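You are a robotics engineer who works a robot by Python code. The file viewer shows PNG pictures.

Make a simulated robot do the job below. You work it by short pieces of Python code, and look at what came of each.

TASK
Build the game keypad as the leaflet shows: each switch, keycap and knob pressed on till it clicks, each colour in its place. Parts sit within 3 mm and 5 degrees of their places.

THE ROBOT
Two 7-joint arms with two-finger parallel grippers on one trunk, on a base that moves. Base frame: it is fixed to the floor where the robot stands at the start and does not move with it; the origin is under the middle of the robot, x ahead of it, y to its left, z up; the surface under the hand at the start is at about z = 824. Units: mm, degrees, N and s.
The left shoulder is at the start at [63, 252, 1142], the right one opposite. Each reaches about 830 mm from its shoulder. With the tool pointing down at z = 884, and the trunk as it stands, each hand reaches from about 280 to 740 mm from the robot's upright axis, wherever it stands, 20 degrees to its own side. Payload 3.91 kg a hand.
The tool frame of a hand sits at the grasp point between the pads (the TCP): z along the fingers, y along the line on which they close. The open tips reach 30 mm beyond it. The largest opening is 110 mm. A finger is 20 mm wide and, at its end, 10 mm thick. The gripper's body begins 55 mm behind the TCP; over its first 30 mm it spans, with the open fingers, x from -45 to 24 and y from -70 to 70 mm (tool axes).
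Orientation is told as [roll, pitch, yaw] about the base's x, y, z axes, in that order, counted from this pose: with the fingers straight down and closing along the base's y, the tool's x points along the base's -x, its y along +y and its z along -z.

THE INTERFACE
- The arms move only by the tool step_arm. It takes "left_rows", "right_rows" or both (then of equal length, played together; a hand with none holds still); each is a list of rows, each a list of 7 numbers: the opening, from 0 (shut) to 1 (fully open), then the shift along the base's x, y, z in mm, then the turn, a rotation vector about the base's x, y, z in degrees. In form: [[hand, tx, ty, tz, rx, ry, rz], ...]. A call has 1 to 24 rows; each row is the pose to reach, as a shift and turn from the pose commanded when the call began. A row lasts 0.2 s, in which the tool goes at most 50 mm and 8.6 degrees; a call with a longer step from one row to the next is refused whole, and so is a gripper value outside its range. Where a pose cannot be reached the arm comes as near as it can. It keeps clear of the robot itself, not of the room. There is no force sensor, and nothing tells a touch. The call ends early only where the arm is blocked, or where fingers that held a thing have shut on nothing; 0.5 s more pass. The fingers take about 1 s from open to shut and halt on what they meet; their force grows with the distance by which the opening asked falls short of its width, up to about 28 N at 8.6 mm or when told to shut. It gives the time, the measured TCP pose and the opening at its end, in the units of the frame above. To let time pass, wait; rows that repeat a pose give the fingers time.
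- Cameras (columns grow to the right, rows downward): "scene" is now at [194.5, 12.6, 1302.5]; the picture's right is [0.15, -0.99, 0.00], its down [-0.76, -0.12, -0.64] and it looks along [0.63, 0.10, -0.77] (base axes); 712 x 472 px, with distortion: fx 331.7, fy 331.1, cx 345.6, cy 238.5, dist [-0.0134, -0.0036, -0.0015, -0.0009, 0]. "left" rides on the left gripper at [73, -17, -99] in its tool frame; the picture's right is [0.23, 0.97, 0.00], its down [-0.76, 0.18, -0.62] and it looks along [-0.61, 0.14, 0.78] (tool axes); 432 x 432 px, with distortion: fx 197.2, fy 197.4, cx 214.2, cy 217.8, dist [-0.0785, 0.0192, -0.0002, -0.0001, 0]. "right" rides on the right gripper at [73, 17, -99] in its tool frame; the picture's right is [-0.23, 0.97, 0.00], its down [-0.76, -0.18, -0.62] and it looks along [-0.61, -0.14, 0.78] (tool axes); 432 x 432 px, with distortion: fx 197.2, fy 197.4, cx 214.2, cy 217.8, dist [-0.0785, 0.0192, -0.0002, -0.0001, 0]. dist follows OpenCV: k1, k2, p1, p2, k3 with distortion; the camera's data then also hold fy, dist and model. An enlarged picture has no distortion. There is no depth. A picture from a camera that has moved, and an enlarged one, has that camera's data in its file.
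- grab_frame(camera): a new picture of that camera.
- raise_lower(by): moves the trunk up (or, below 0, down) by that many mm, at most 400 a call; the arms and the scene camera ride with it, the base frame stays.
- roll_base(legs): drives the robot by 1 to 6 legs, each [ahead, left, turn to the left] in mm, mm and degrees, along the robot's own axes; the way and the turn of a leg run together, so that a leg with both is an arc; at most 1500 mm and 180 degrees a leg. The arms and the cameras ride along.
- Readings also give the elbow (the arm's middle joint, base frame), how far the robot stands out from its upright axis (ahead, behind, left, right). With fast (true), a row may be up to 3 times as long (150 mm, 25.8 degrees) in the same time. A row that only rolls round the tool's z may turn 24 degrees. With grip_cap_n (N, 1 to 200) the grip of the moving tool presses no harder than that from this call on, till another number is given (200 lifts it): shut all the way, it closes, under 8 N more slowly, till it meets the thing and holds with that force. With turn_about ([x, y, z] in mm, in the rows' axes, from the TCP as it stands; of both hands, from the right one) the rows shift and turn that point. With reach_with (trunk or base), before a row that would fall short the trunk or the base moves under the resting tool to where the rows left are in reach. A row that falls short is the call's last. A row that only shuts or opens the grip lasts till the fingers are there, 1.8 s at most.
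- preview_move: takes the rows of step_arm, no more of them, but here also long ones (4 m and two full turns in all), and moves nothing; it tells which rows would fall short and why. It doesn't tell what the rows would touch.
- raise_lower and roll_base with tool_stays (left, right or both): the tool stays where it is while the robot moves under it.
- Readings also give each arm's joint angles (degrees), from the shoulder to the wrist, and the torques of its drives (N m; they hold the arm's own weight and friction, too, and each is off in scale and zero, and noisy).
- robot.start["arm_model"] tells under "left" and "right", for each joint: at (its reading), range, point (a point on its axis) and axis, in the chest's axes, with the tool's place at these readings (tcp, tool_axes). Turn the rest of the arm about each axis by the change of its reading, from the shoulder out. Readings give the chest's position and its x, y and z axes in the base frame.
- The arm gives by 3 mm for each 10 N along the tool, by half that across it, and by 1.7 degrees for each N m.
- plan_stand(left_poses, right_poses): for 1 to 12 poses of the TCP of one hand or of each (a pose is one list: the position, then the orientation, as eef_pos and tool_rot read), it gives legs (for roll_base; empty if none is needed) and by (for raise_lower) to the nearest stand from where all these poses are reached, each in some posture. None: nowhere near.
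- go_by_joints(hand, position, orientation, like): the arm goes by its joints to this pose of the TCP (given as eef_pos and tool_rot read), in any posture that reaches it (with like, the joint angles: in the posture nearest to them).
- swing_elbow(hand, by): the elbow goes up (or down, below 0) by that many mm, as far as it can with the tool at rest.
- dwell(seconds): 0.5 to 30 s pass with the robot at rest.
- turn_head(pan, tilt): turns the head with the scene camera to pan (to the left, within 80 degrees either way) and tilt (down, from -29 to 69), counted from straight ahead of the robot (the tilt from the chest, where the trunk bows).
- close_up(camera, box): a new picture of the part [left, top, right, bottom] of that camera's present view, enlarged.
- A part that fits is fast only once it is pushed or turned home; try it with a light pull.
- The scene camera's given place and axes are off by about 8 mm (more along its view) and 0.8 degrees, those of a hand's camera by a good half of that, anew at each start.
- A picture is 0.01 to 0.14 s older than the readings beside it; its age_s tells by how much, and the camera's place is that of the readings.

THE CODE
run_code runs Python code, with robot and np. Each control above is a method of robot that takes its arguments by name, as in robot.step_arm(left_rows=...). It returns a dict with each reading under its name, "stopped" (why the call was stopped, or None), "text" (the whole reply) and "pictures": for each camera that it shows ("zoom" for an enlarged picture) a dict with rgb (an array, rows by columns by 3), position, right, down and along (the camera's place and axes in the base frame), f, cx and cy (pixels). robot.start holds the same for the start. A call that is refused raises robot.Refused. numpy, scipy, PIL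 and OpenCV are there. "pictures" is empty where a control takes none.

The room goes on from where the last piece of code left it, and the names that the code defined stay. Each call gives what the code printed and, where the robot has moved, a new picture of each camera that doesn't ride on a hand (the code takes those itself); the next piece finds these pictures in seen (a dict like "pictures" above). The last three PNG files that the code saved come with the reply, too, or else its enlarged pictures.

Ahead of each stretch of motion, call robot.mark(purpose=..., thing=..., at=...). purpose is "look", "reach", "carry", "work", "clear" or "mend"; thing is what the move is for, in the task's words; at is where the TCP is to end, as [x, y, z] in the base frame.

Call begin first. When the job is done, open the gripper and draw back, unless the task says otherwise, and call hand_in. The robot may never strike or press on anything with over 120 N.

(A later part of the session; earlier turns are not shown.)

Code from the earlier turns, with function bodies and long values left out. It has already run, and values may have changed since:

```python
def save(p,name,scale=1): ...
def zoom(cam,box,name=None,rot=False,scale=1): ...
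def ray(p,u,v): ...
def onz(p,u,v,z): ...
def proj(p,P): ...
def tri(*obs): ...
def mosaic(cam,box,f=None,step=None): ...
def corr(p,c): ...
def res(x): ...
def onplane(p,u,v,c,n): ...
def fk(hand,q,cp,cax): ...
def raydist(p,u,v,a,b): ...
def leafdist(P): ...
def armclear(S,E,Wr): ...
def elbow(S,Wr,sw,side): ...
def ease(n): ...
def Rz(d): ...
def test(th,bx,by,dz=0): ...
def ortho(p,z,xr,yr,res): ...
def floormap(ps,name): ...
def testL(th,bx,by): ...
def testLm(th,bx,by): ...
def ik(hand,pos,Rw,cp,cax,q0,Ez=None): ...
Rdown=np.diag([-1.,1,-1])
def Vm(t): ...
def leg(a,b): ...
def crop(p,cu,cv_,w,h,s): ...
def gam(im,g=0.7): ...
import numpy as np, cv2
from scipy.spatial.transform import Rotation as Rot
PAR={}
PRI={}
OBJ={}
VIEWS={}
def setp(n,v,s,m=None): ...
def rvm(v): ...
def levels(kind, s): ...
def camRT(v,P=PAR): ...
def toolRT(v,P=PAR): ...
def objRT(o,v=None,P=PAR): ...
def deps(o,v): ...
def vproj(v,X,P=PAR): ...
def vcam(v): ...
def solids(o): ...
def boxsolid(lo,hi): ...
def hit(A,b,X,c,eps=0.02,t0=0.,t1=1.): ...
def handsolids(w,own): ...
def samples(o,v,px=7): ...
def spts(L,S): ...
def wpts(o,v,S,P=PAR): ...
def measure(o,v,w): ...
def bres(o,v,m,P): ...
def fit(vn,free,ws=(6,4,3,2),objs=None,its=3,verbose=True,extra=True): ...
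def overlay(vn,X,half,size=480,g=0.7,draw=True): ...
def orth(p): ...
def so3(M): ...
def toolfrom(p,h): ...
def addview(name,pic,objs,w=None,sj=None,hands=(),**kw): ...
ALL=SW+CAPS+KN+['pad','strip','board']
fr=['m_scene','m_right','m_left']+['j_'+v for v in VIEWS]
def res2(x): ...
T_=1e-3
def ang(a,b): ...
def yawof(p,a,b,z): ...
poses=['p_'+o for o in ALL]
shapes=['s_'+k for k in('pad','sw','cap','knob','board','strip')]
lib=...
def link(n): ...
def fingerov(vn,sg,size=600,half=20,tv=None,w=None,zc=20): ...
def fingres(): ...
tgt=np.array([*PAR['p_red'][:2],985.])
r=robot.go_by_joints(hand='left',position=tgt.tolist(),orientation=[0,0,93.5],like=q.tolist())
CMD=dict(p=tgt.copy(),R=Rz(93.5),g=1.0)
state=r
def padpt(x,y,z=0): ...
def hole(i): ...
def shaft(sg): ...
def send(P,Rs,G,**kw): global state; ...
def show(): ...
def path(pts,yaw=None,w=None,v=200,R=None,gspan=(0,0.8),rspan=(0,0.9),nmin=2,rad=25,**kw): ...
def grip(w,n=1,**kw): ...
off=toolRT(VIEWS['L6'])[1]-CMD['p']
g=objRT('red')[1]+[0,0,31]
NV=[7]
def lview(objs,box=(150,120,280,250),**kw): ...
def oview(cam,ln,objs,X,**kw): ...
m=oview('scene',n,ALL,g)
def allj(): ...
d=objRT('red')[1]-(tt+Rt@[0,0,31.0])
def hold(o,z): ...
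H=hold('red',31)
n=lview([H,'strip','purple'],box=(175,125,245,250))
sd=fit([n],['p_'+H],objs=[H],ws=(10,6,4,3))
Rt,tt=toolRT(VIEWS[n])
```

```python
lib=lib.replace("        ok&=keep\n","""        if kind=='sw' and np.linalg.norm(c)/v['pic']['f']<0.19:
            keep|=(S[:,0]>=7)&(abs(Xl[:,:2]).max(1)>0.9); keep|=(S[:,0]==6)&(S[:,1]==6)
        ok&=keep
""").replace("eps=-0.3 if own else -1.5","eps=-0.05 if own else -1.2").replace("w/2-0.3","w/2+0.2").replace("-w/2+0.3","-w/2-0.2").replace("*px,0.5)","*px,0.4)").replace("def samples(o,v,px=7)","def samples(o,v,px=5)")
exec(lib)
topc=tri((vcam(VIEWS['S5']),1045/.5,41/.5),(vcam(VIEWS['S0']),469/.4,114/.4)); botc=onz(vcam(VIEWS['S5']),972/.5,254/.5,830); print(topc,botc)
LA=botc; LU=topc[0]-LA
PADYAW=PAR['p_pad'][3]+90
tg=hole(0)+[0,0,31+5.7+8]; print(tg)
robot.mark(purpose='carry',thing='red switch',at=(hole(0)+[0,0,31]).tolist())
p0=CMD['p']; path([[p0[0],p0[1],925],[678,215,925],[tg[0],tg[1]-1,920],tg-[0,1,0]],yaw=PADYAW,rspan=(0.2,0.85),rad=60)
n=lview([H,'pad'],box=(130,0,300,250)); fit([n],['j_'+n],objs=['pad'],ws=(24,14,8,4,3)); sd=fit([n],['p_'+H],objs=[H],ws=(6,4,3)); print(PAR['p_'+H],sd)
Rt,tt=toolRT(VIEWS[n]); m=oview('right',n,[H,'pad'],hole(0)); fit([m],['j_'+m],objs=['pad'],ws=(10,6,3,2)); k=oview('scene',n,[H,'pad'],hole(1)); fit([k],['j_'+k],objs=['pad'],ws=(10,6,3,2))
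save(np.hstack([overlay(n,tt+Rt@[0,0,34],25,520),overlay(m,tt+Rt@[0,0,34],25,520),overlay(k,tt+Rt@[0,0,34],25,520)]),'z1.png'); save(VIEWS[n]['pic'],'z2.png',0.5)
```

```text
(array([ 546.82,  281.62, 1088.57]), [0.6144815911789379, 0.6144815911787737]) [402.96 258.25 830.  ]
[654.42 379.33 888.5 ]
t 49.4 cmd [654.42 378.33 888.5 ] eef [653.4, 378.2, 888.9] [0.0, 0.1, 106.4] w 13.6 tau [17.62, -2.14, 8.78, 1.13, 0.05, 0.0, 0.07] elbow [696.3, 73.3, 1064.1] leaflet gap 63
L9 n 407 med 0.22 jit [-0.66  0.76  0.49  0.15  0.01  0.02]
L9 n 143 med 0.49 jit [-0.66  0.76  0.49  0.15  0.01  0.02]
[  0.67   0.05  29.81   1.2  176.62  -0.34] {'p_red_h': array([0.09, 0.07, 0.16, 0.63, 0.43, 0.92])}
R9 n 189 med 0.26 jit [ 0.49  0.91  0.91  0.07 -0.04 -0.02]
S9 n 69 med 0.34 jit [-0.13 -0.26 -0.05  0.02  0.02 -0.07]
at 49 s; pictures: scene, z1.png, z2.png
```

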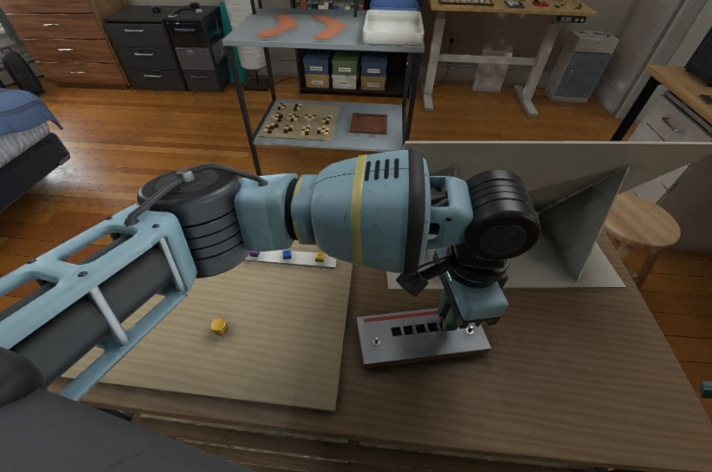

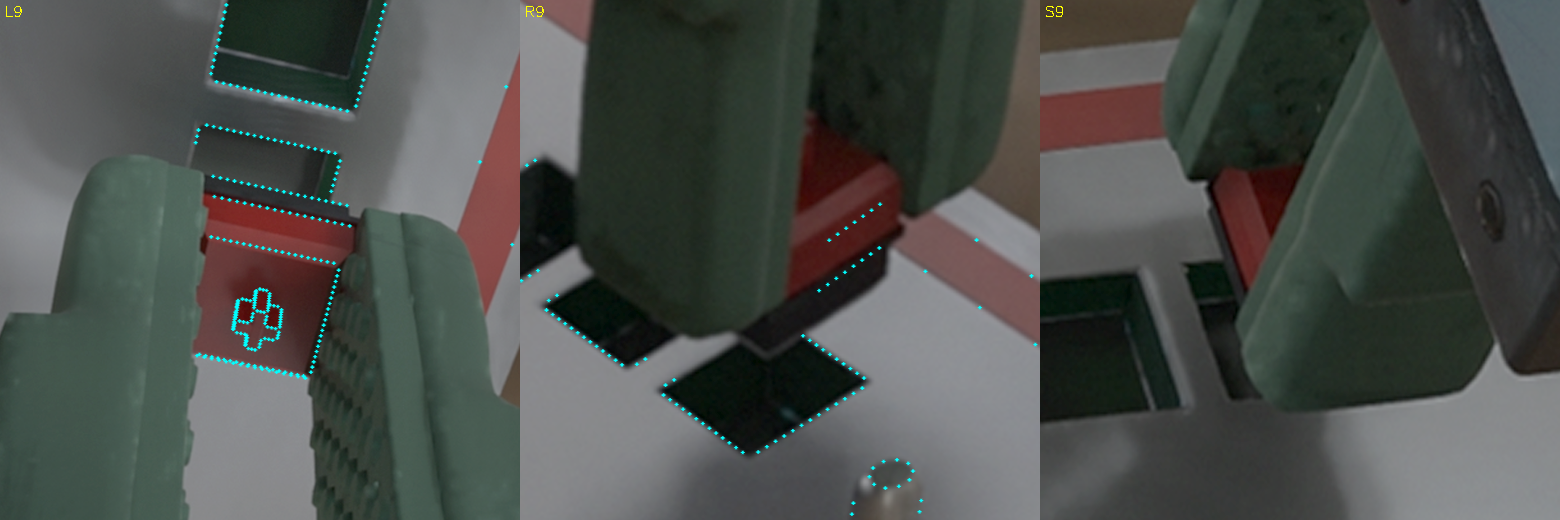

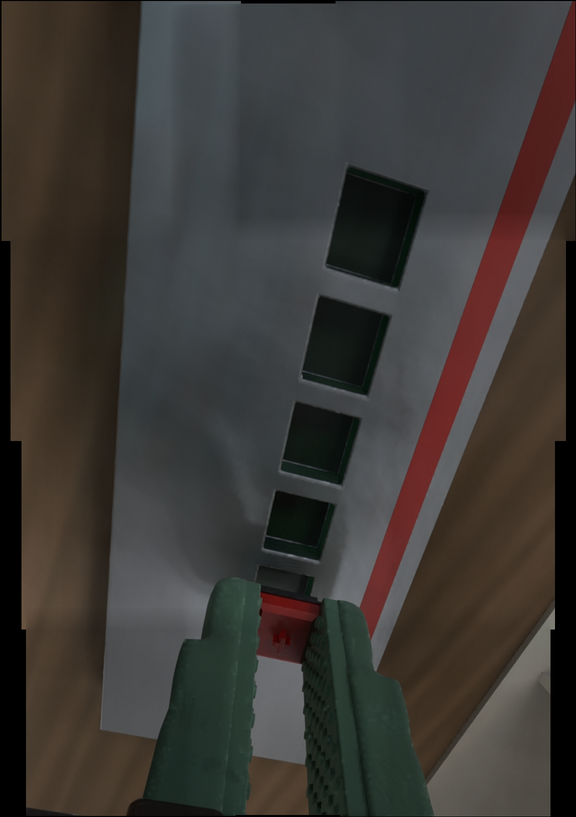

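```python
save(np.hstack([overlay('L7',objRT('red')[1]+[0,0,3],13,700),overlay('L7',objRT('purple')[1]+[0,0,3],13,700,draw=False)]),'z1.png')
# hand-measured corners in L7 for a check
v7=vcam(VIEWS['L7']); Rt7,tt7=toolRT(VIEWS['L7'])
im8=overlay('L8',toolRT(VIEWS['L8'])[1]+toolRT(VIEWS['L8'])[0]@[0,0,29],13,700,draw=False); im9=overlay('L9',tt+Rt@[0,0,29],13,700,draw=False)
save(np.hstack([im8,im9]),'z2.png')
save(np.hstack([overlay('R9',tt+Rt@[0,0,32],15,700,draw=False,g=0.5),overlay('R5',objRT('yellow')[1]+[0,0,3],16,700,draw=True)]),'z3.png')
```

```text
at 49 s; pictures: z1.png, z2.png, z3.png
```

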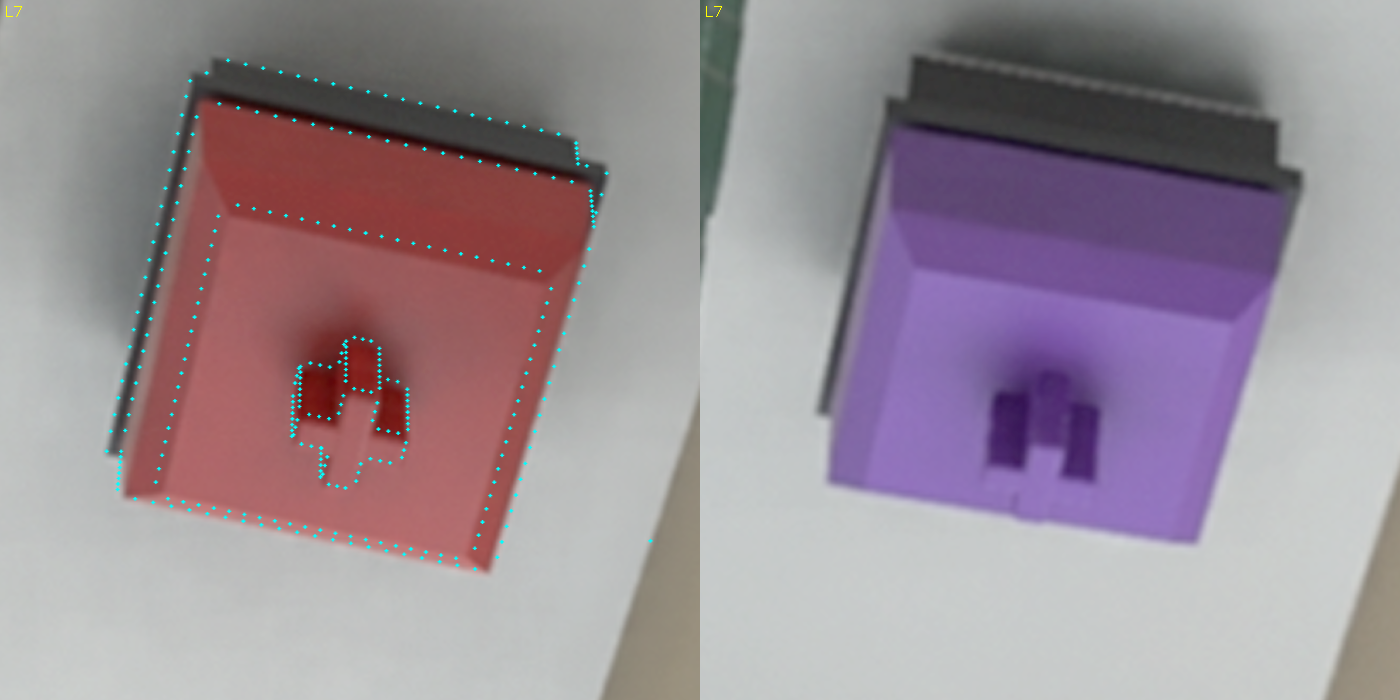

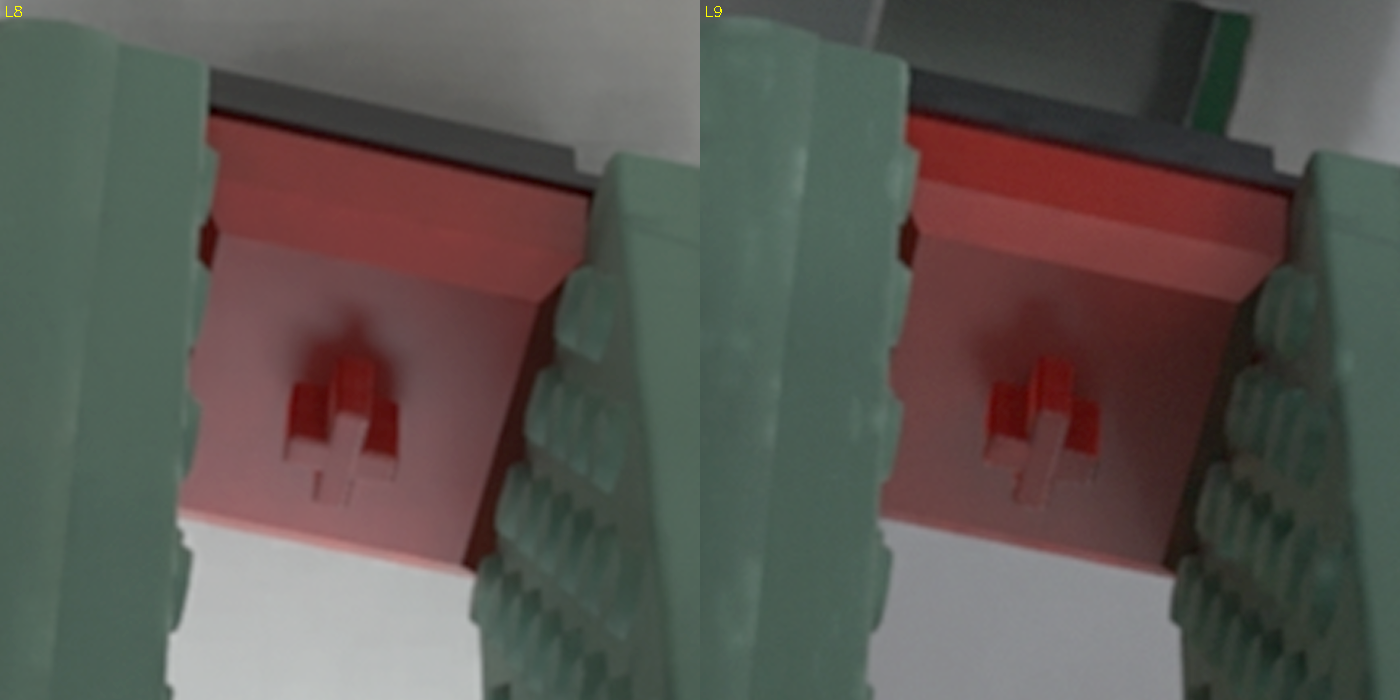

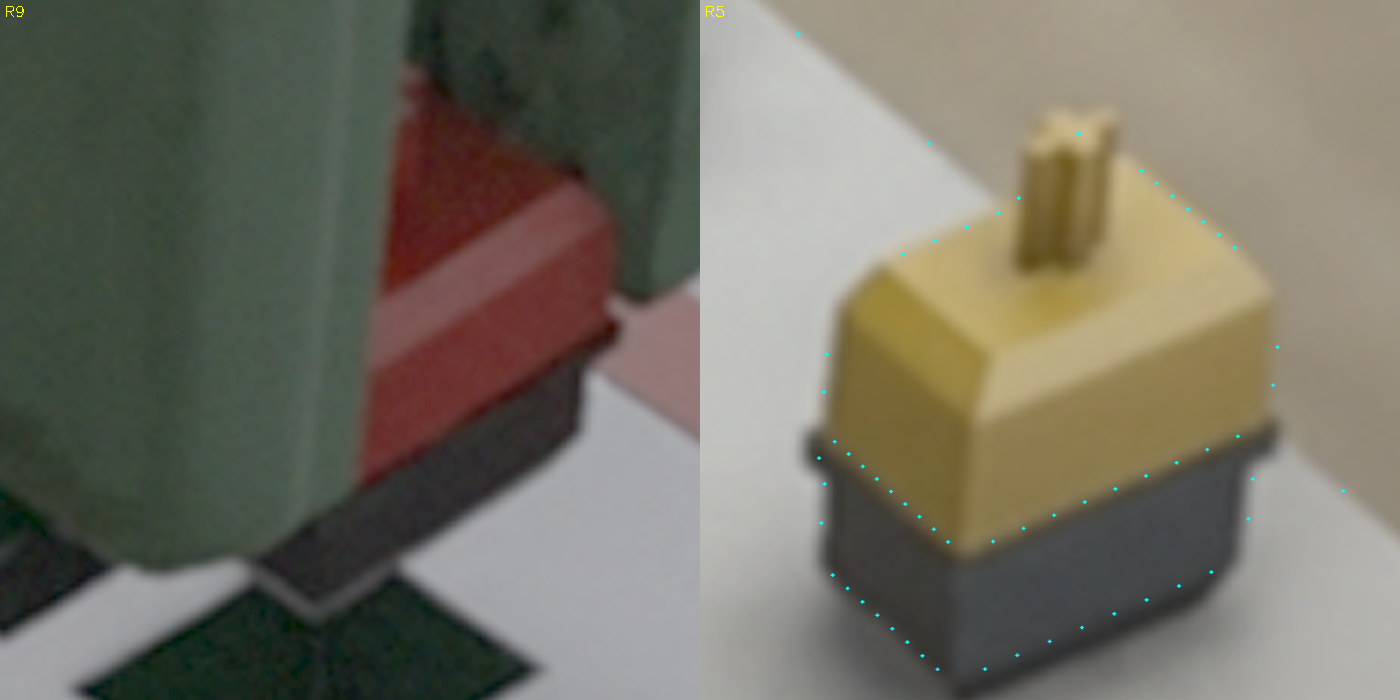

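```python
lib=lib.replace("keep|=(S[:,0]==6)&(S[:,1]==6)","keep|=(S[:,0]==6)&(S[:,1]==6)&((Xl[:,:2]*(abs(S[:,3:5])>0.999))@c[:2]>-0.25*c[2])"); exec(lib)
setp('s_sw',[7.0,5.55,7.8,0.7,7.25,4.4,6.1,6.2,2,0.6,10.2,3.9],[.3,.6,.3,.3,.3,.3,.3,.6,.2,.1,.6,.5])
hold('red',30.9); PAR['p_red_h'][0]=0.1
def bigfit(vs=None,more=[],ws=(3,3,2,2)):
    vs=vs or list(VIEWS)
    sd=fit(vs,fr[:3]+['j_'+v for v in vs]+poses+shapes+['fing']+more,ws=ws,verbose=False)
    for k in ['m_left','s_sw','s_pad','fing','p_pad','p_strip']+more: print(k,PAR[k])
    return sd
sd=bigfit(more=['p_red_h']); print(sd['p_red_h'])
def rel(H,n,X):
    """held part's origin from X in the keypad's axes, its yaw and its tilt"""
    R,t=objRT(H,VIEWS[n]); Rp,_=objRT('pad'); Rr=Rp.T@R
    return Rp.T@(t-X),(np.degrees(np.arctan2(Rr[1,0],Rr[0,0]))+45)%90-45,np.degrees(Rr[:2,2])
print(rel(H,'L9',hole(0)))
save(np.hstack([overlay('L9',tt+Rt@[0,0,31],15,520),overlay('R9',tt+Rt@[0,0,34],20,520),overlay('L7',objRT('red')[1]+[0,0,3],13,520)]),'z1.png')
```

```text
m_left [ 0.37 -0.88  3.02 -0.41  0.15 -0.08]
s_sw [ 7.02  5.33  7.82  0.85  7.32  4.61  5.82  6.46  1.98  0.6  10.37  3.61]
s_pad [ 37.89  95.02  19.   -30.02   3.09  85.09  -6.03  19.05   7.24   8.13  72.05   2.97  14.25   1.87   1.5    0.09]
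fing [0.9  0.98]
p_pad [671.09 344.24 843.53  16.35   0.     0.  ]
p_strip [559.62  39.66 837.57   3.36   0.     0.  ]
p_red_h [  0.08  -0.13  31.32   0.28 178.67   0.06]
[0.3  0.12 0.52 0.61 0.23 0.92]
(array([-0.44, -0.12, 14.07]), np.float64(0.25811551499066354), array([1.36, 0.12]))
at 49 s; pictures: z1.png
```

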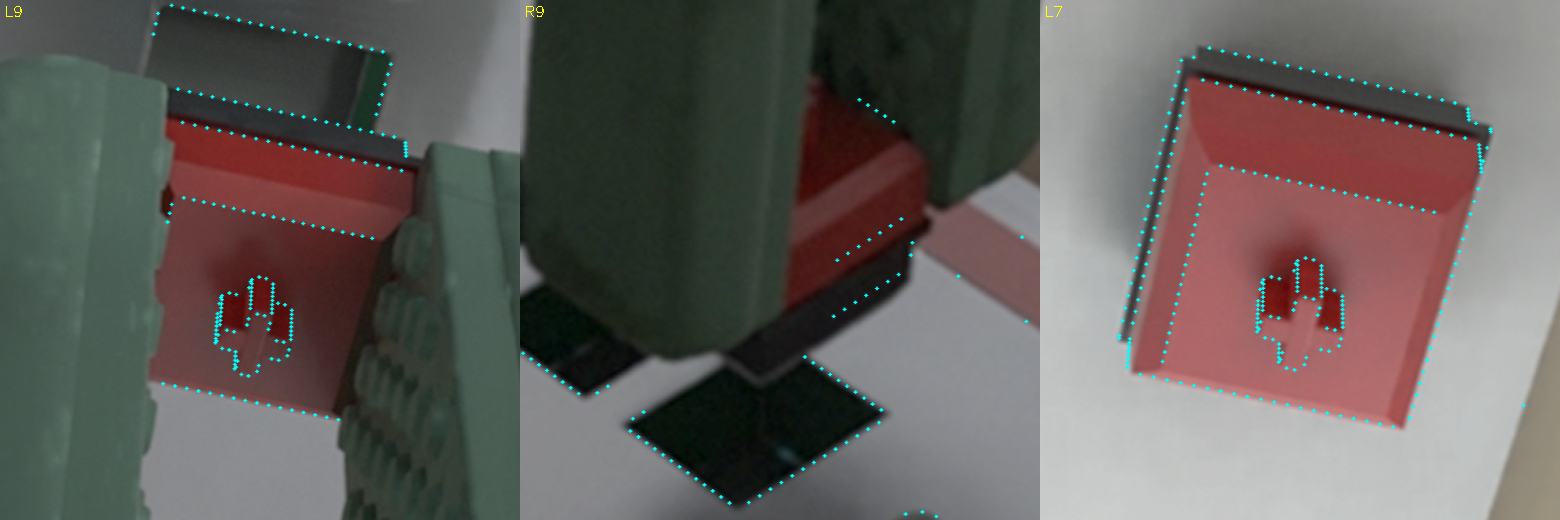

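```python
for it in range(2):
    sd=fit(['L9','R9','S9'],['j_L9','j_R9','j_S9','p_red_h'],ws=(7,5,4,3))
print(PAR['p_red_h'],sd['p_red_h'],rel(H,'L9',hole(0)))
save(np.hstack([overlay('L9',tt+Rt@[0,0,31],15,520),overlay('R9',tt+Rt@[0,0,34],20,520),overlay('S9',tt+Rt@[0,0,34],20,520)]),'z1.png')
save(np.hstack([overlay('L9',hole(4),13,520,g=0.5),overlay('L9',hole(1),13,520,g=0.5),overlay('R9',hole(3),18,520,g=0.5)]),'z2.png')
save(overlay('R9',hole(0),90,900),'z3.png')
```

```text
L9 n 536 med 0.20 jit [-0.47  0.58  0.21  0.11  0.04 -0.  ]
R9 n 208 med 0.23 jit [ 1.    0.78  0.95  0.07 -0.02 -0.04]
S9 n 68 med 0.35 jit [-0.03 -0.28  0.03  0.02  0.02 -0.05]
L9 n 536 med 0.20 jit [-0.47  0.58  0.21  0.11  0.04 -0.  ]
R9 n 208 med 0.23 jit [ 1.    0.78  0.95  0.07 -0.02 -0.04]
S9 n 68 med 0.35 jit [-0.03 -0.28  0.03  0.02  0.02 -0.05]
[ -0.38  -0.04  32.18  -0.01 178.81   0.1 ] [0.03 0.04 0.05 0.62 0.25 0.92] (array([-0.53,  0.35, 13.19]), np.float64(-0.055360738560267464), array([1.22, 0.13]))
at 49 s; pictures: z1.png, z2.png, z3.png
```

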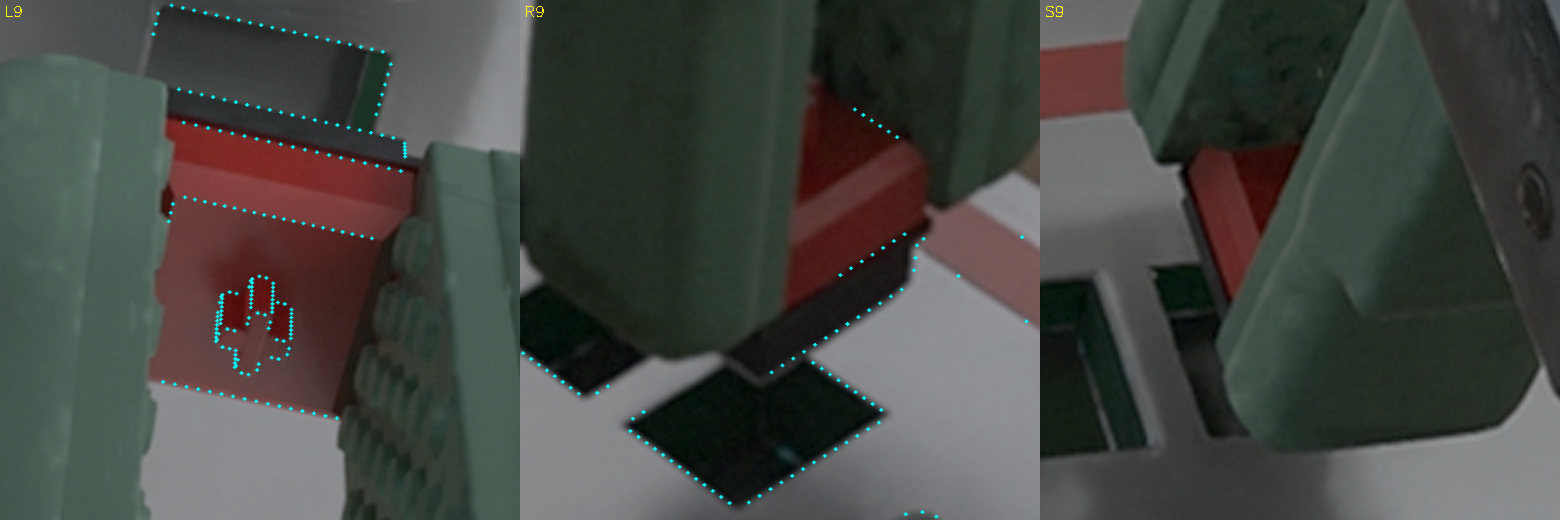

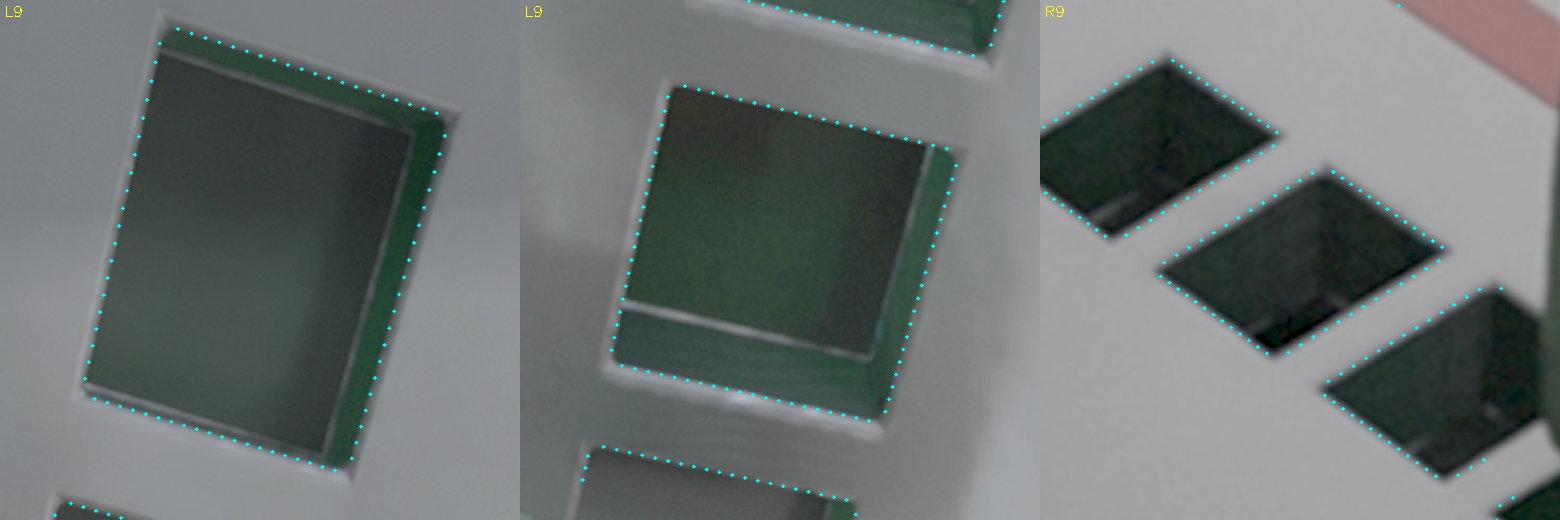

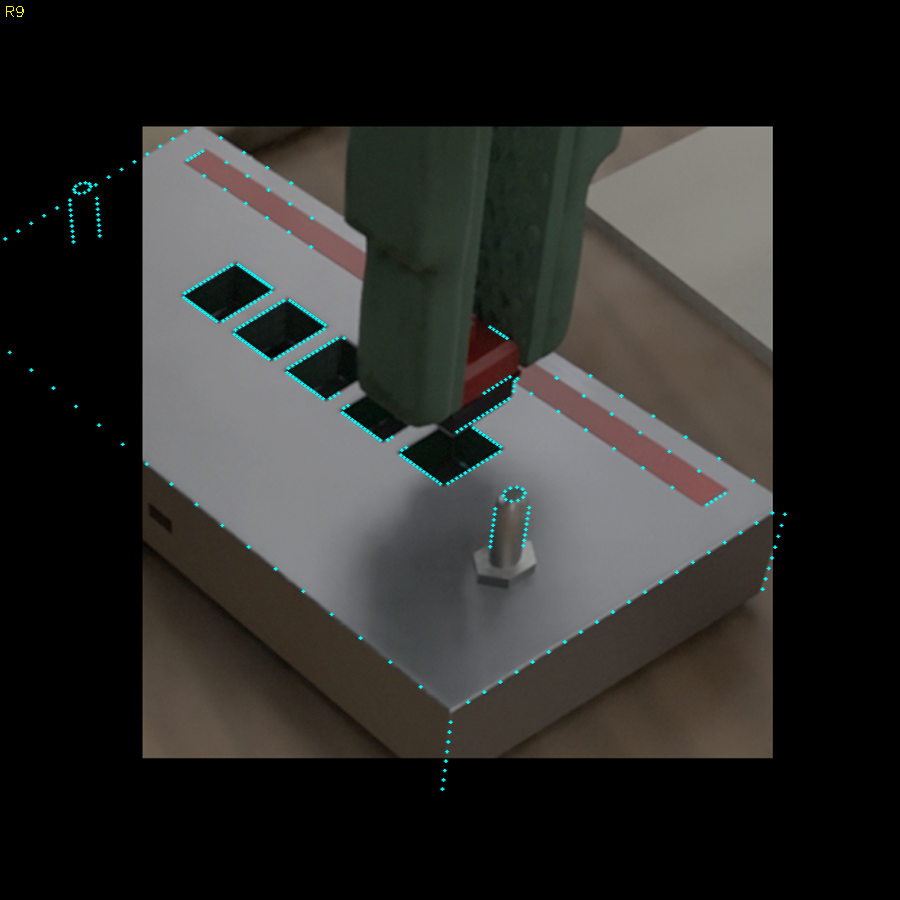

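```python
lib=lib.replace("    elif kind in('strip','board'):\n        L=","        for i in range(5): L.append((s[6],s[7]*(2-i),s[8]+s[15],s[8]+s[15],0)); Pm.append(('sq',[len(L)-1],0))\n    elif kind in('strip','board'):\n        L=")
lib=lib.replace("    for o2 in v['objs']+v.get('occ',[]):","""    if kind=='pad':
        hid=((c-Xl)[:,:2]*S[:,3:5]*(abs(S[:,3:5])>0.999)).sum(1)>c[2]
        ok&=~((S[:,0]>=3)&(S[:,0]<=7)&hid); ok&=~((S[:,0]>=14)&~hid)
        for i in v.get('filled',[]): ok&=(S[:,0]!=3+i)&(S[:,0]!=14+i)
    for o2 in v['objs']+v.get('occ',[]):""").replace("eps=(0.8 if OBJ[o2]['kind']=='pad' else 0.02)","eps=(0.9 if (OBJ[o2]['kind']=='pad' and len(b)<10) else 0.02)")
exec(lib)
PAR['s_pad'][8]=7.15; PAR['s_pad'][15]=0.5; PRI['s_pad'][0][15]=0.5
def hold(o,z):
    OBJ[o+'_h']=dict(kind=OBJ[o]['kind'],par='tool'); setp('p_'+o+'_h',[0,0,z,0,180,0],[1.5,.6,1.5,0.7 if OBJ[o]['kind']!='knob' else T_,.05,.7]); return o+'_h'
keep=PAR['p_red_h'][:3].copy(); hold('red',31); PAR['p_red_h'][:3]=keep
sd=bigfit(more=['p_red_h'],ws=(4,3,3,2,2)); print(rel(H,'L9',hole(0)),PAR['j_L9'],PAR['j_L8'],PAR['j_L7'])
print('held at L8 vs red at rest',objRT(H,VIEWS['L8'])[1]-objRT('red')[1])
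```

```text
m_left [ 0.4  -0.87  2.91 -0.41  0.14 -0.09]
s_sw [ 7.02  5.32  7.82  0.85  7.32  4.67  5.81  6.47  1.98  0.59 10.39  3.61]
s_pad [ 37.88  95.03  19.   -30.02   3.09  85.11  -6.04  19.04   7.24   8.12  72.06   2.97  14.23   1.87   1.5    0.13]
fing [0.94 0.98]
p_pad [671.11 344.22 843.63  16.35   0.     0.  ]
p_strip [559.63  39.61 837.64   3.36   0.     0.  ]
p_red_h [ -0.27  -0.23  31.99  -0.37 179.98   0.23]
(array([-0.35,  0.3 , 13.25]), np.float64(-0.5015976743529507), array([0.03, 0.12])) [-0.5   0.6   0.17  0.12  0.03 -0.01] [-0.03  0.32  0.3   0.03 -0.07  0.15] [-0.28  0.33 -0.52  0.02  0.1  -0.03]
held at L8 vs red at rest [-0.16  0.24 -0.33]
at 49 s; pictures: none, as the robot has not moved
```

```python
Rp=objRT('pad')[0]
d=Rp@np.array([0.4,-0.2,0]); p0=CMD['p']+d; ZS=p0[2]-13.25   # commanded z at which the flange meets the plate
path([p0-[0,0,6],[p0[0],p0[1],ZS+2.5]],nmin=5,rad=3)
robot.mark(purpose='work',thing='red switch',at=[float(p0[0]),float(p0[1]),float(ZS)])
path([[p0[0],p0[1],ZS-3]],nmin=3)
def check(H,X,objs=['pad'],filled=[],occ=[],box=(150,60,280,250),name='z1.png',ws=(5,4,3,2),scene=True):
    n=lview([H]+objs,box=box,filled=filled,occ=occ); fit([n],['j_'+n],objs=objs,ws=(20,12,7,4,3),verbose=False)
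    m=oview('right',n,[H]+objs,X,filled=filled,occ=occ); PAR['j_'+m]=PAR['j_R9'].copy(); fit([m],['j_'+m],objs=objs,ws=(8,5,3,2),verbose=False); vs=[n,m]
    if scene:
        k=oview('scene',n,[H]+objs,X,filled=filled,occ=occ); fit([k],['j_'+k],objs=objs,ws=(8,5,3,2),verbose=False); vs.append(k)
    fit(vs[:2],['p_'+H],objs=[H],ws=ws,verbose=False); fit(vs[:2],['p_'+H,'j_'+n,'j_'+m],ws=(3,2))
    print('in hand',PAR['p_'+H],'rel',rel(H,n,X))
    c=objRT(H,VIEWS[n])[1]; save(np.hstack([overlay(v,c,22,520) for v in vs]),name); return n
n=check(H,hole(0),filled=[0])
```

```text
t 50.7 cmd [654.86 378.25 877.75] eef [655.1, 378.9, 876.5] [0.0, 0.1, 106.4] w 13.6 tau [17.03, -2.84, 9.06, 1.31, 0.17, 0.08, 0.06] elbow [697.0, 71.9, 1056.1] leaflet gap 66
t 51.5 cmd [654.86 378.25 872.25] eef [655.2, 378.1, 876.2] [-0.1, 0.0, 106.4] w 13.6 tau [14.77, -2.57, 6.99, 0.73, 0.14, 0.18, 0.06] elbow [696.4, 73.9, 1056.0] leaflet gap 66
L10 n 445 med 0.20 jit [ 0.22  0.07  0.87 -0.03  0.06 -0.  ]
R10 n 138 med 0.20 jit [ 0.7   0.75  0.72  0.05 -0.01  0.02]
in hand [ -0.17  -0.26  31.84  -0.3  180.     0.19] rel (array([ 0.27, -0.04,  0.53]), np.float64(-0.3795202794668029), array([-0.12,  0.1 ]))
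at 52 s; pictures: scene, z1.png
```

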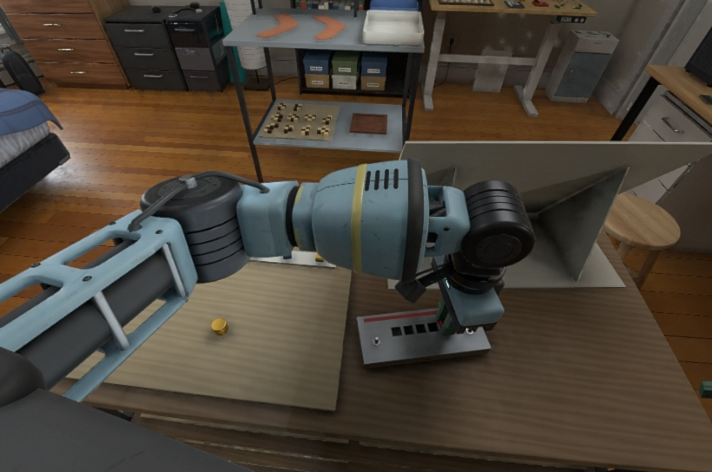

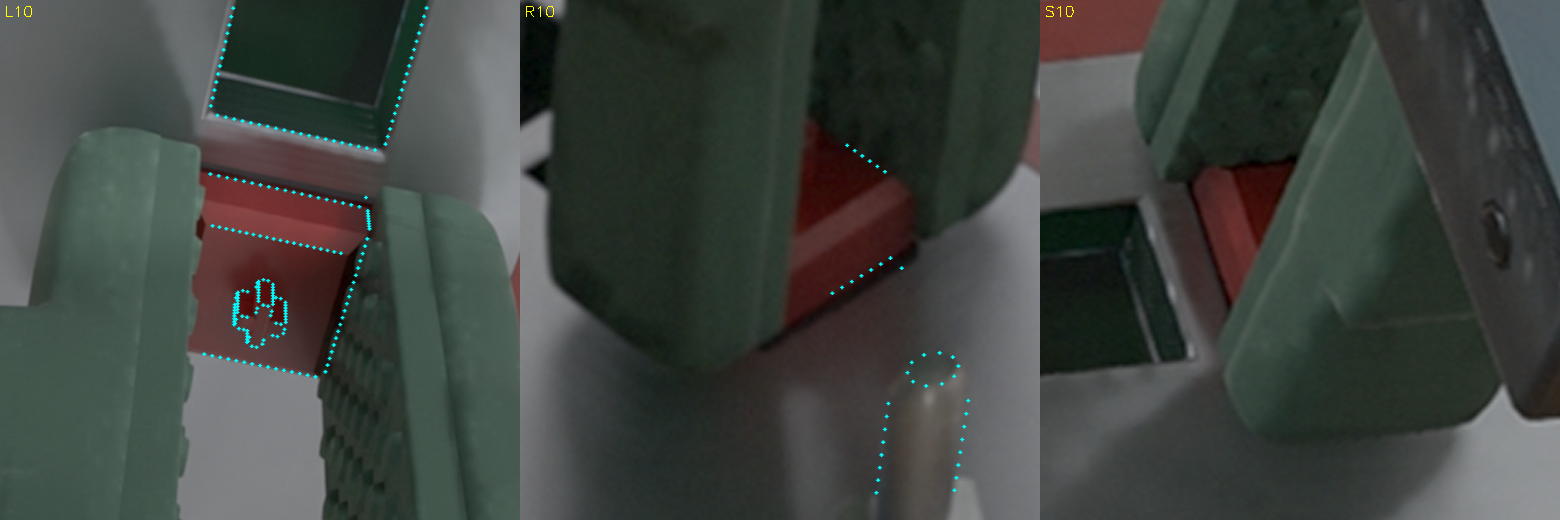

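```python
path([[p0[0],p0[1],ZS-9]],nmin=3)
n=check(H,hole(0),filled=[0])
```

```text
t 52.3 cmd [654.86 378.25 866.25] eef [655.2, 378.1, 876.0] [0.2, 0.1, 106.5] w 13.6 tau [9.89, -2.0, 2.65, -0.45, -0.07, 0.69, 0.03] elbow [699.4, 75.0, 1054.4] leaflet gap 66
L11 n 426 med 0.16 jit [ 0.12 -0.09 -0.52  0.11  0.02 -0.06]
R11 n 133 med 0.22 jit [ 1.    0.34 -0.68  0.06  0.   -0.05]
in hand [ -0.12  -0.12  31.72   0.09 180.    -0.06] rel (array([ 0.1 , -0.05,  0.5 ]), np.float64(0.14033359954346736), array([0.19, 0.03]))
at 52 s; pictures: scene, z1.png
```

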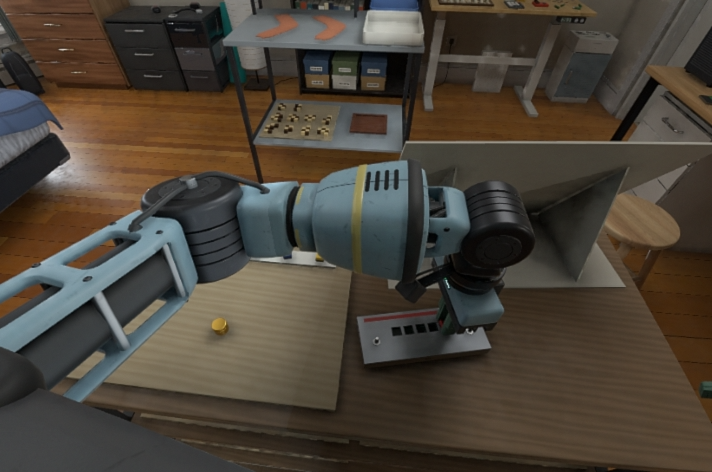

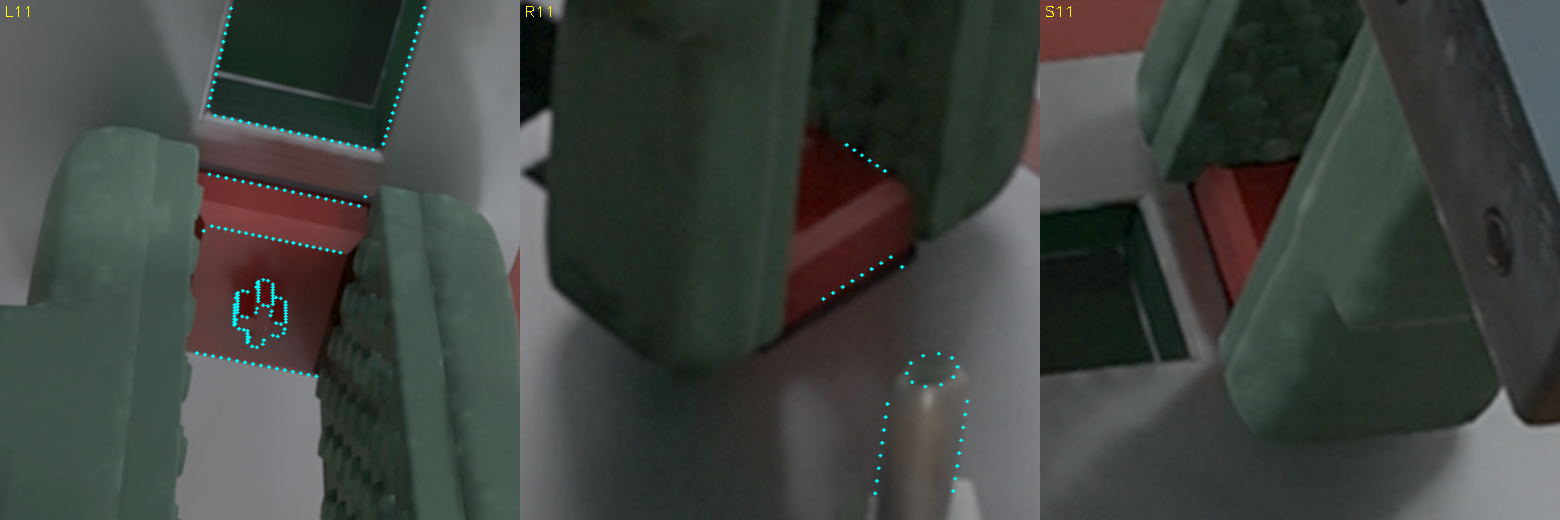

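```python
path([[p0[0],p0[1],ZS+4]],nmin=3)
n=check(H,hole(0),filled=[0])
```

```text
t 53.3 cmd [654.86 378.25 879.25] eef [654.6, 379.5, 876.4] [-0.1, 0.3, 106.4] w 13.6 tau [19.06, -1.78, 10.8, 1.85, 0.02, -0.02, 0.18] elbow [699.4, 75.0, 1054.4] leaflet gap 67
L12 n 431 med 0.18 jit [ 0.09 -0.41 -1.34 -0.28 -0.19 -0.02]
R12 n 133 med 0.24 jit [ 1.15  1.01 -0.44 -0.27 -0.21 -0.09]
in hand [ -0.05  -0.18  31.67   0.03 180.    -0.02] rel (array([ 0.17, -0.13,  0.55]), np.float64(0.027208457240092798), array([-0.22,  0.7 ]))
at 53 s; pictures: scene, z1.png
```

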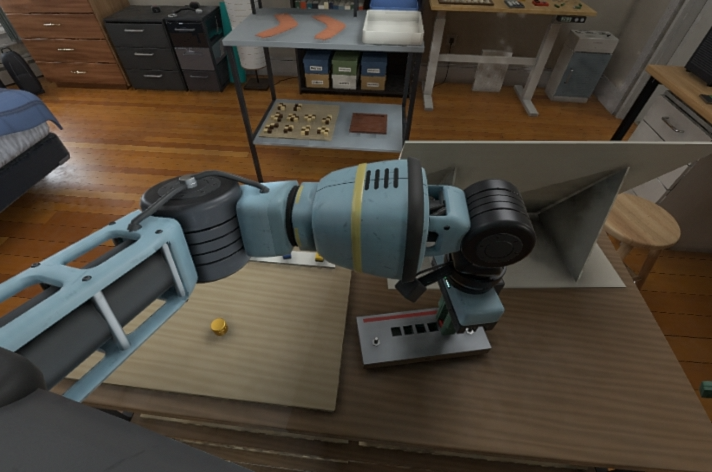

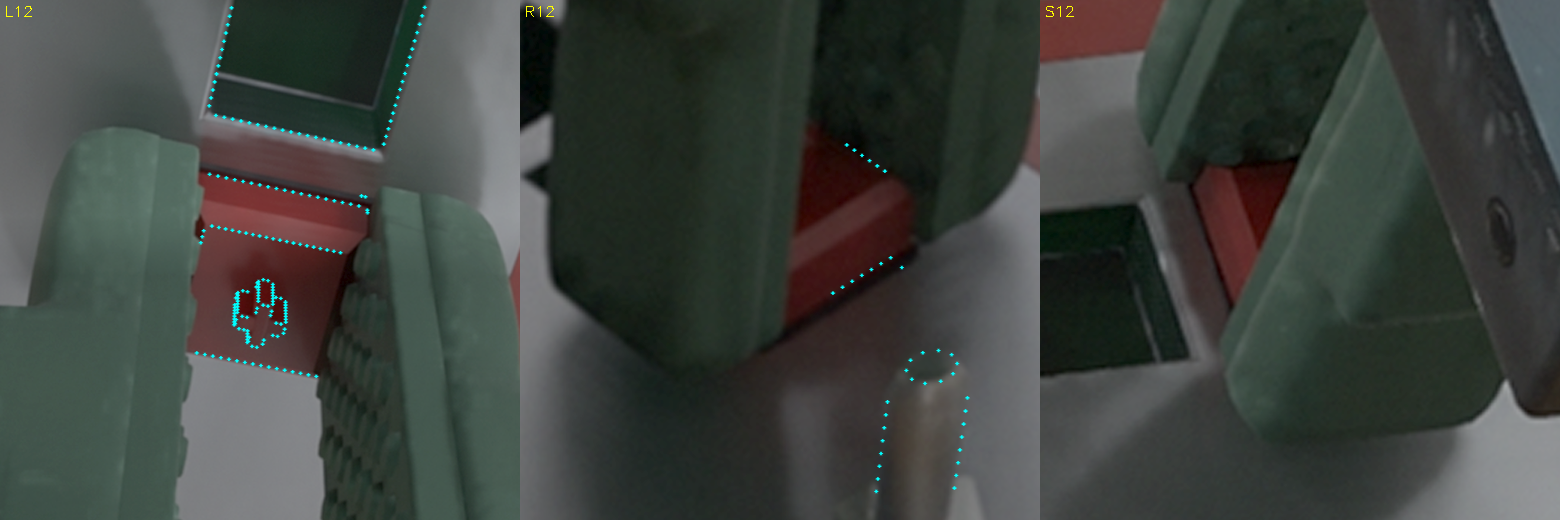

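```python
REST=[o for o in ALL if o not in('red','pad')]; PLACED=[]
def placed(o,x,y,z):
    n=o+'_p'; OBJ[n]=dict(kind=OBJ[o]['kind'],par='pad'); setp('p_'+n,[x,y,z,0,0,0],[.5,.5,2,1 if OBJ[o]['kind']!='knob' else T_,.05,.05]); PLACED.append(n); return n
def hxy(i): s=PAR['s_pad']; return s[6],s[7]*(2-i)
placed('red',*hxy(0),0.5)
BIAS=np.array([0,1.0,-0.5])
def release_and_reach(prev,o,thing,yaw,gz,w,wrel,via=([675,235,918],),top=918,hov=13):
    p=CMD['p'].copy()
    robot.mark(purpose='clear',thing=prev,at=[float(p[0]),float(p[1]),top])
    send([p-[0,0,2.5],p-[0,0,2.5]],[CMD['R']]*2,[0,wrel/110]); show()
    g=objRT(o)[1]+[0,0,gz]
    robot.mark(purpose='reach',thing=thing,at=g.tolist())
    t=g-BIAS
    path([[p[0],p[1],top],*via,[t[0],t[1],top],t+[0,0,hov]],yaw=yaw,w=w,rspan=(0.25,0.85),gspan=(0.2,0.7),rad=50,v=230)
    return aim(o,gz)
def aim(o,gz):
    n=lview(REST,box=(110,30,330,270)); fit([n],['j_'+n],ws=(24,14,8,4,3),verbose=False); fit([n],['j_'+n],ws=(3,2))
    Rt,tt=toolRT(VIEWS[n]); d=objRT(o)[1]-(tt+Rt@[0,0,gz]); e=Rot.from_matrix(Rt@Rdown).as_euler('xyz',degrees=True)
    print('to go',d,'tool rot',e,'part yaw',PAR['p_'+o][3],'bias',tt-CMD['p'])
    save(np.hstack([overlay(n,objRT(o)[1]+[0,0,4],20,600),overlay(n,objRT(o)[1]+[0,0,4],70,600)]),'z1.png'); return d
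d=release_and_reach('red switch','yellow','yellow switch',93.3,31.2,30,26)
```

```text
t 53.9 cmd [654.86 378.25 876.75] eef [654.4, 379.5, 876.8] [-0.1, 0.2, 106.4] w 26.3 tau [17.58, -1.73, 8.32, 1.14, -0.01, -0.02, 0.09] elbow [698.3, 73.2, 1058.8] leaflet gap 66
t 56.6 cmd [552.6  158.45 887.66] eef [551.5, 158.1, 888.6] [-0.1, 0.2, 93.4] w 29.2 tau [17.81, 1.36, 8.59, 0.96, -0.04, 0.01, 0.16] elbow [722.2, -101.1, 1071.4] leaflet gap 78
L13 n 701 med 0.42 jit [-0.18 -0.08 -0.37 -0.12 -0.21 -0.03]
to go [  0.32   0.97 -13.8 ] tool rot [-0.31  0.16 93.34] part yaw 3.4132002203608836 bias [-0.49  0.11  0.3 ]
at 57 s; pictures: scene, z1.png
```

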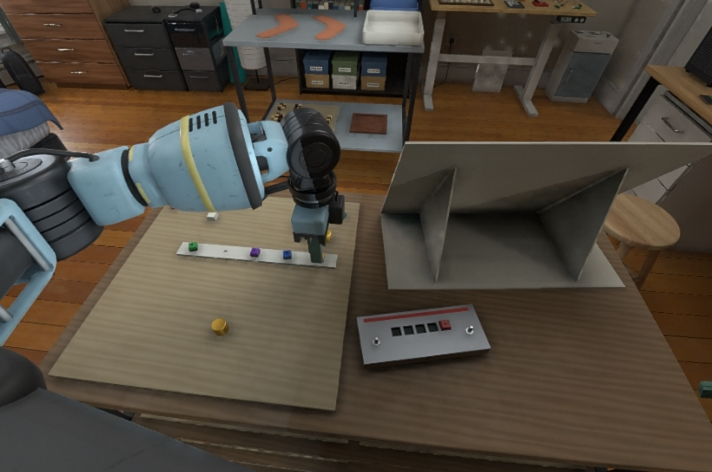

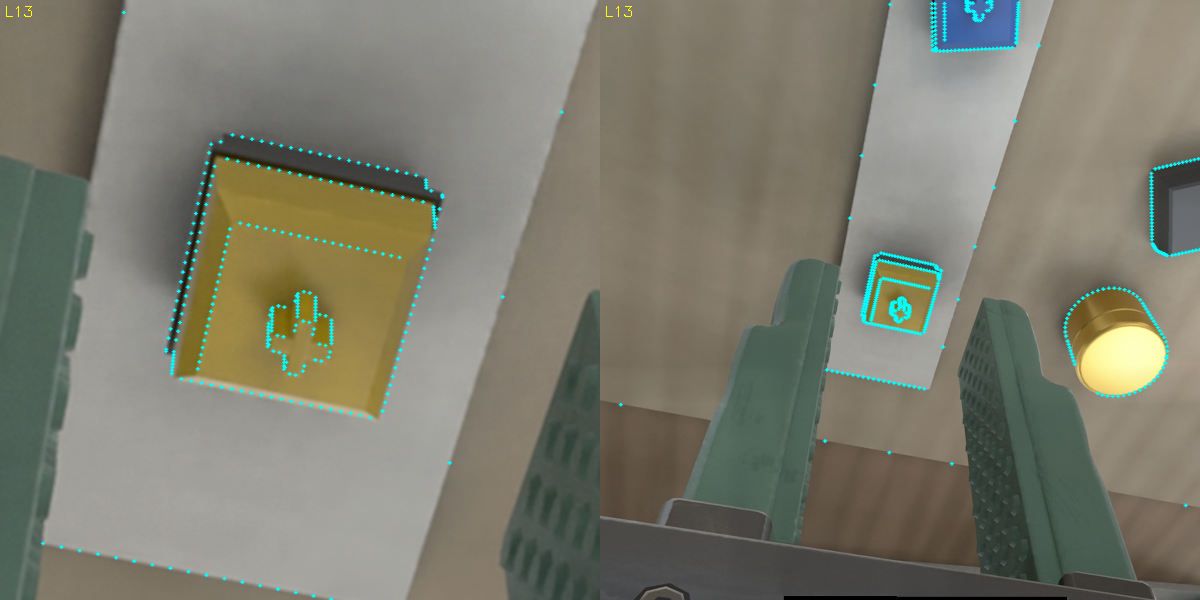

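```python
PB=np.array([0.,0.9,0.3])   # tool minus command over the keypad, as last seen
def grab_and_carry(o,thing,d,gz,X,clear,filled,top=922,via=([675,235,922],),wrange=(12.5,16),**kw):
    global H
    path([CMD['p']+d],nmin=3); r=grip(0)
    assert wrange[0]<r['left_width']<wrange[1],'grip width'
    REST.remove(o); H=hold(o,gz+0.3)
    robot.mark(purpose='carry',thing=thing,at=(X+[0,0,gz]).tolist())
    p=CMD['p']; t=X+[0,0,gz+clear]-PB
    path([[p[0],p[1],top],*via,[t[0],t[1],top],t],yaw=PADYAW,rspan=(0.2,0.85),rad=60,v=230)
    return check(H,X,objs=['pad']+PLACED,filled=filled,ws=(9,6,4,3),**kw)
n=grab_and_carry('yellow','yellow switch',d,31.2,hole(1),11,[0])
```

```text
t 57.7 cmd [552.92 159.41 873.86] eef [554.1, 158.8, 874.4] [0.0, 0.1, 93.4] w 29.2 tau [17.71, 0.41, 8.93, 0.69, -0.06, 0.05, 0.02] elbow [719.0, -99.9, 1069.6] leaflet gap 77
t 58.2 cmd [552.92 159.41 873.86] eef [552.5, 158.8, 874.6] [0.0, 0.1, 93.4] w 13.4 tau [18.17, 1.49, 9.17, 1.01, 0.03, -0.02, 0.08] elbow [719.0, -99.9, 1069.6] leaflet gap 77
!! stopped in row 5 (left hand): the held thing left the tool; the commanded pose is now the measured one ['stopped in row 5 (left hand): the held thing left the tool; the commanded pose is now the measured one']
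t 59.6 cmd [619.7 201.  923.7] eef [619.7, 201.0, 923.7] [0.3, 0.0, 97.6] w 0.3 tau [16.08, 0.83, 9.08, -0.02, 0.12, -0.01, 0.02] elbow [712.7, -94.1, 1082.2] leaflet gap 68
Traceback (most recent call last):
  File "code48", line 11, in <module>
    n=grab_and_carry('yellow','yellow switch',d,31.2,hole(1),11,[0])
  File "code48", line 9, in grab_and_carry
    path([[p[0],p[1],top],*via,[t[0],t[1],top],t],yaw=PADYAW,rspan=(0.2,0.85),rad=60,v=230)
    ~~~~^^^^^^^^^^^^^^^^^^^^^^^^^^^^^^^^^^^^^^^^^^^^^^^^^^^^^^^^^^^^^^^^^^^^^^^^^^^^^^^^^^^
  File "code37", line 29, in path
    r=send(P,[rvm(rv*f)@CMD['R'] for f in fr_],[CMD['g']+(g1-CMD['g'])*f for f in fg],**kw); show(); return r
  File "code37", line 11, in send
    if r['stopped'] or 'short' in r['text']: show(); raise RuntimeError('stopped')
                                                     ^^^^^^^^^^^^^^^^^^^^^^^^^^^^^
RuntimeError: stopped
at 60 s; pictures: scene
```

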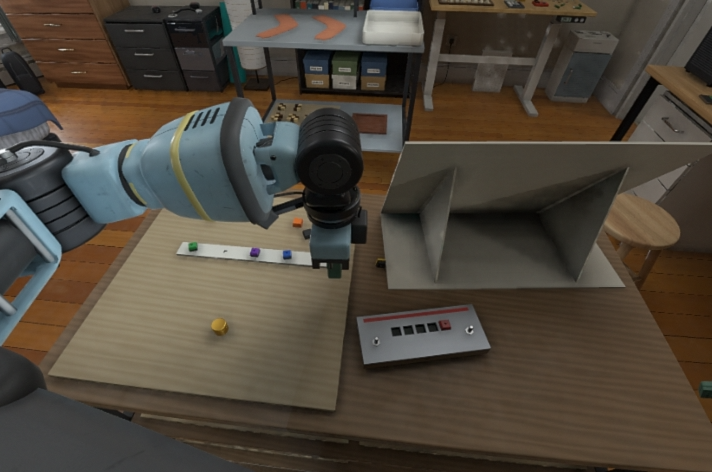

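```python
Sy=mosaic('scene',[330,225,440,300]); Ly=mosaic('left',[230,120,400,270]); Ry=mosaic('right',[260,5,330,70])
save(gam(Sy['rgb']),'z1.png',1.6); save(gam(Ly['rgb']),'z2.png'); save(gam(Ry['rgb']),'z3.png',1.6)
```

```text
at 60 s; pictures: z1.png, z2.png, z3.png
```

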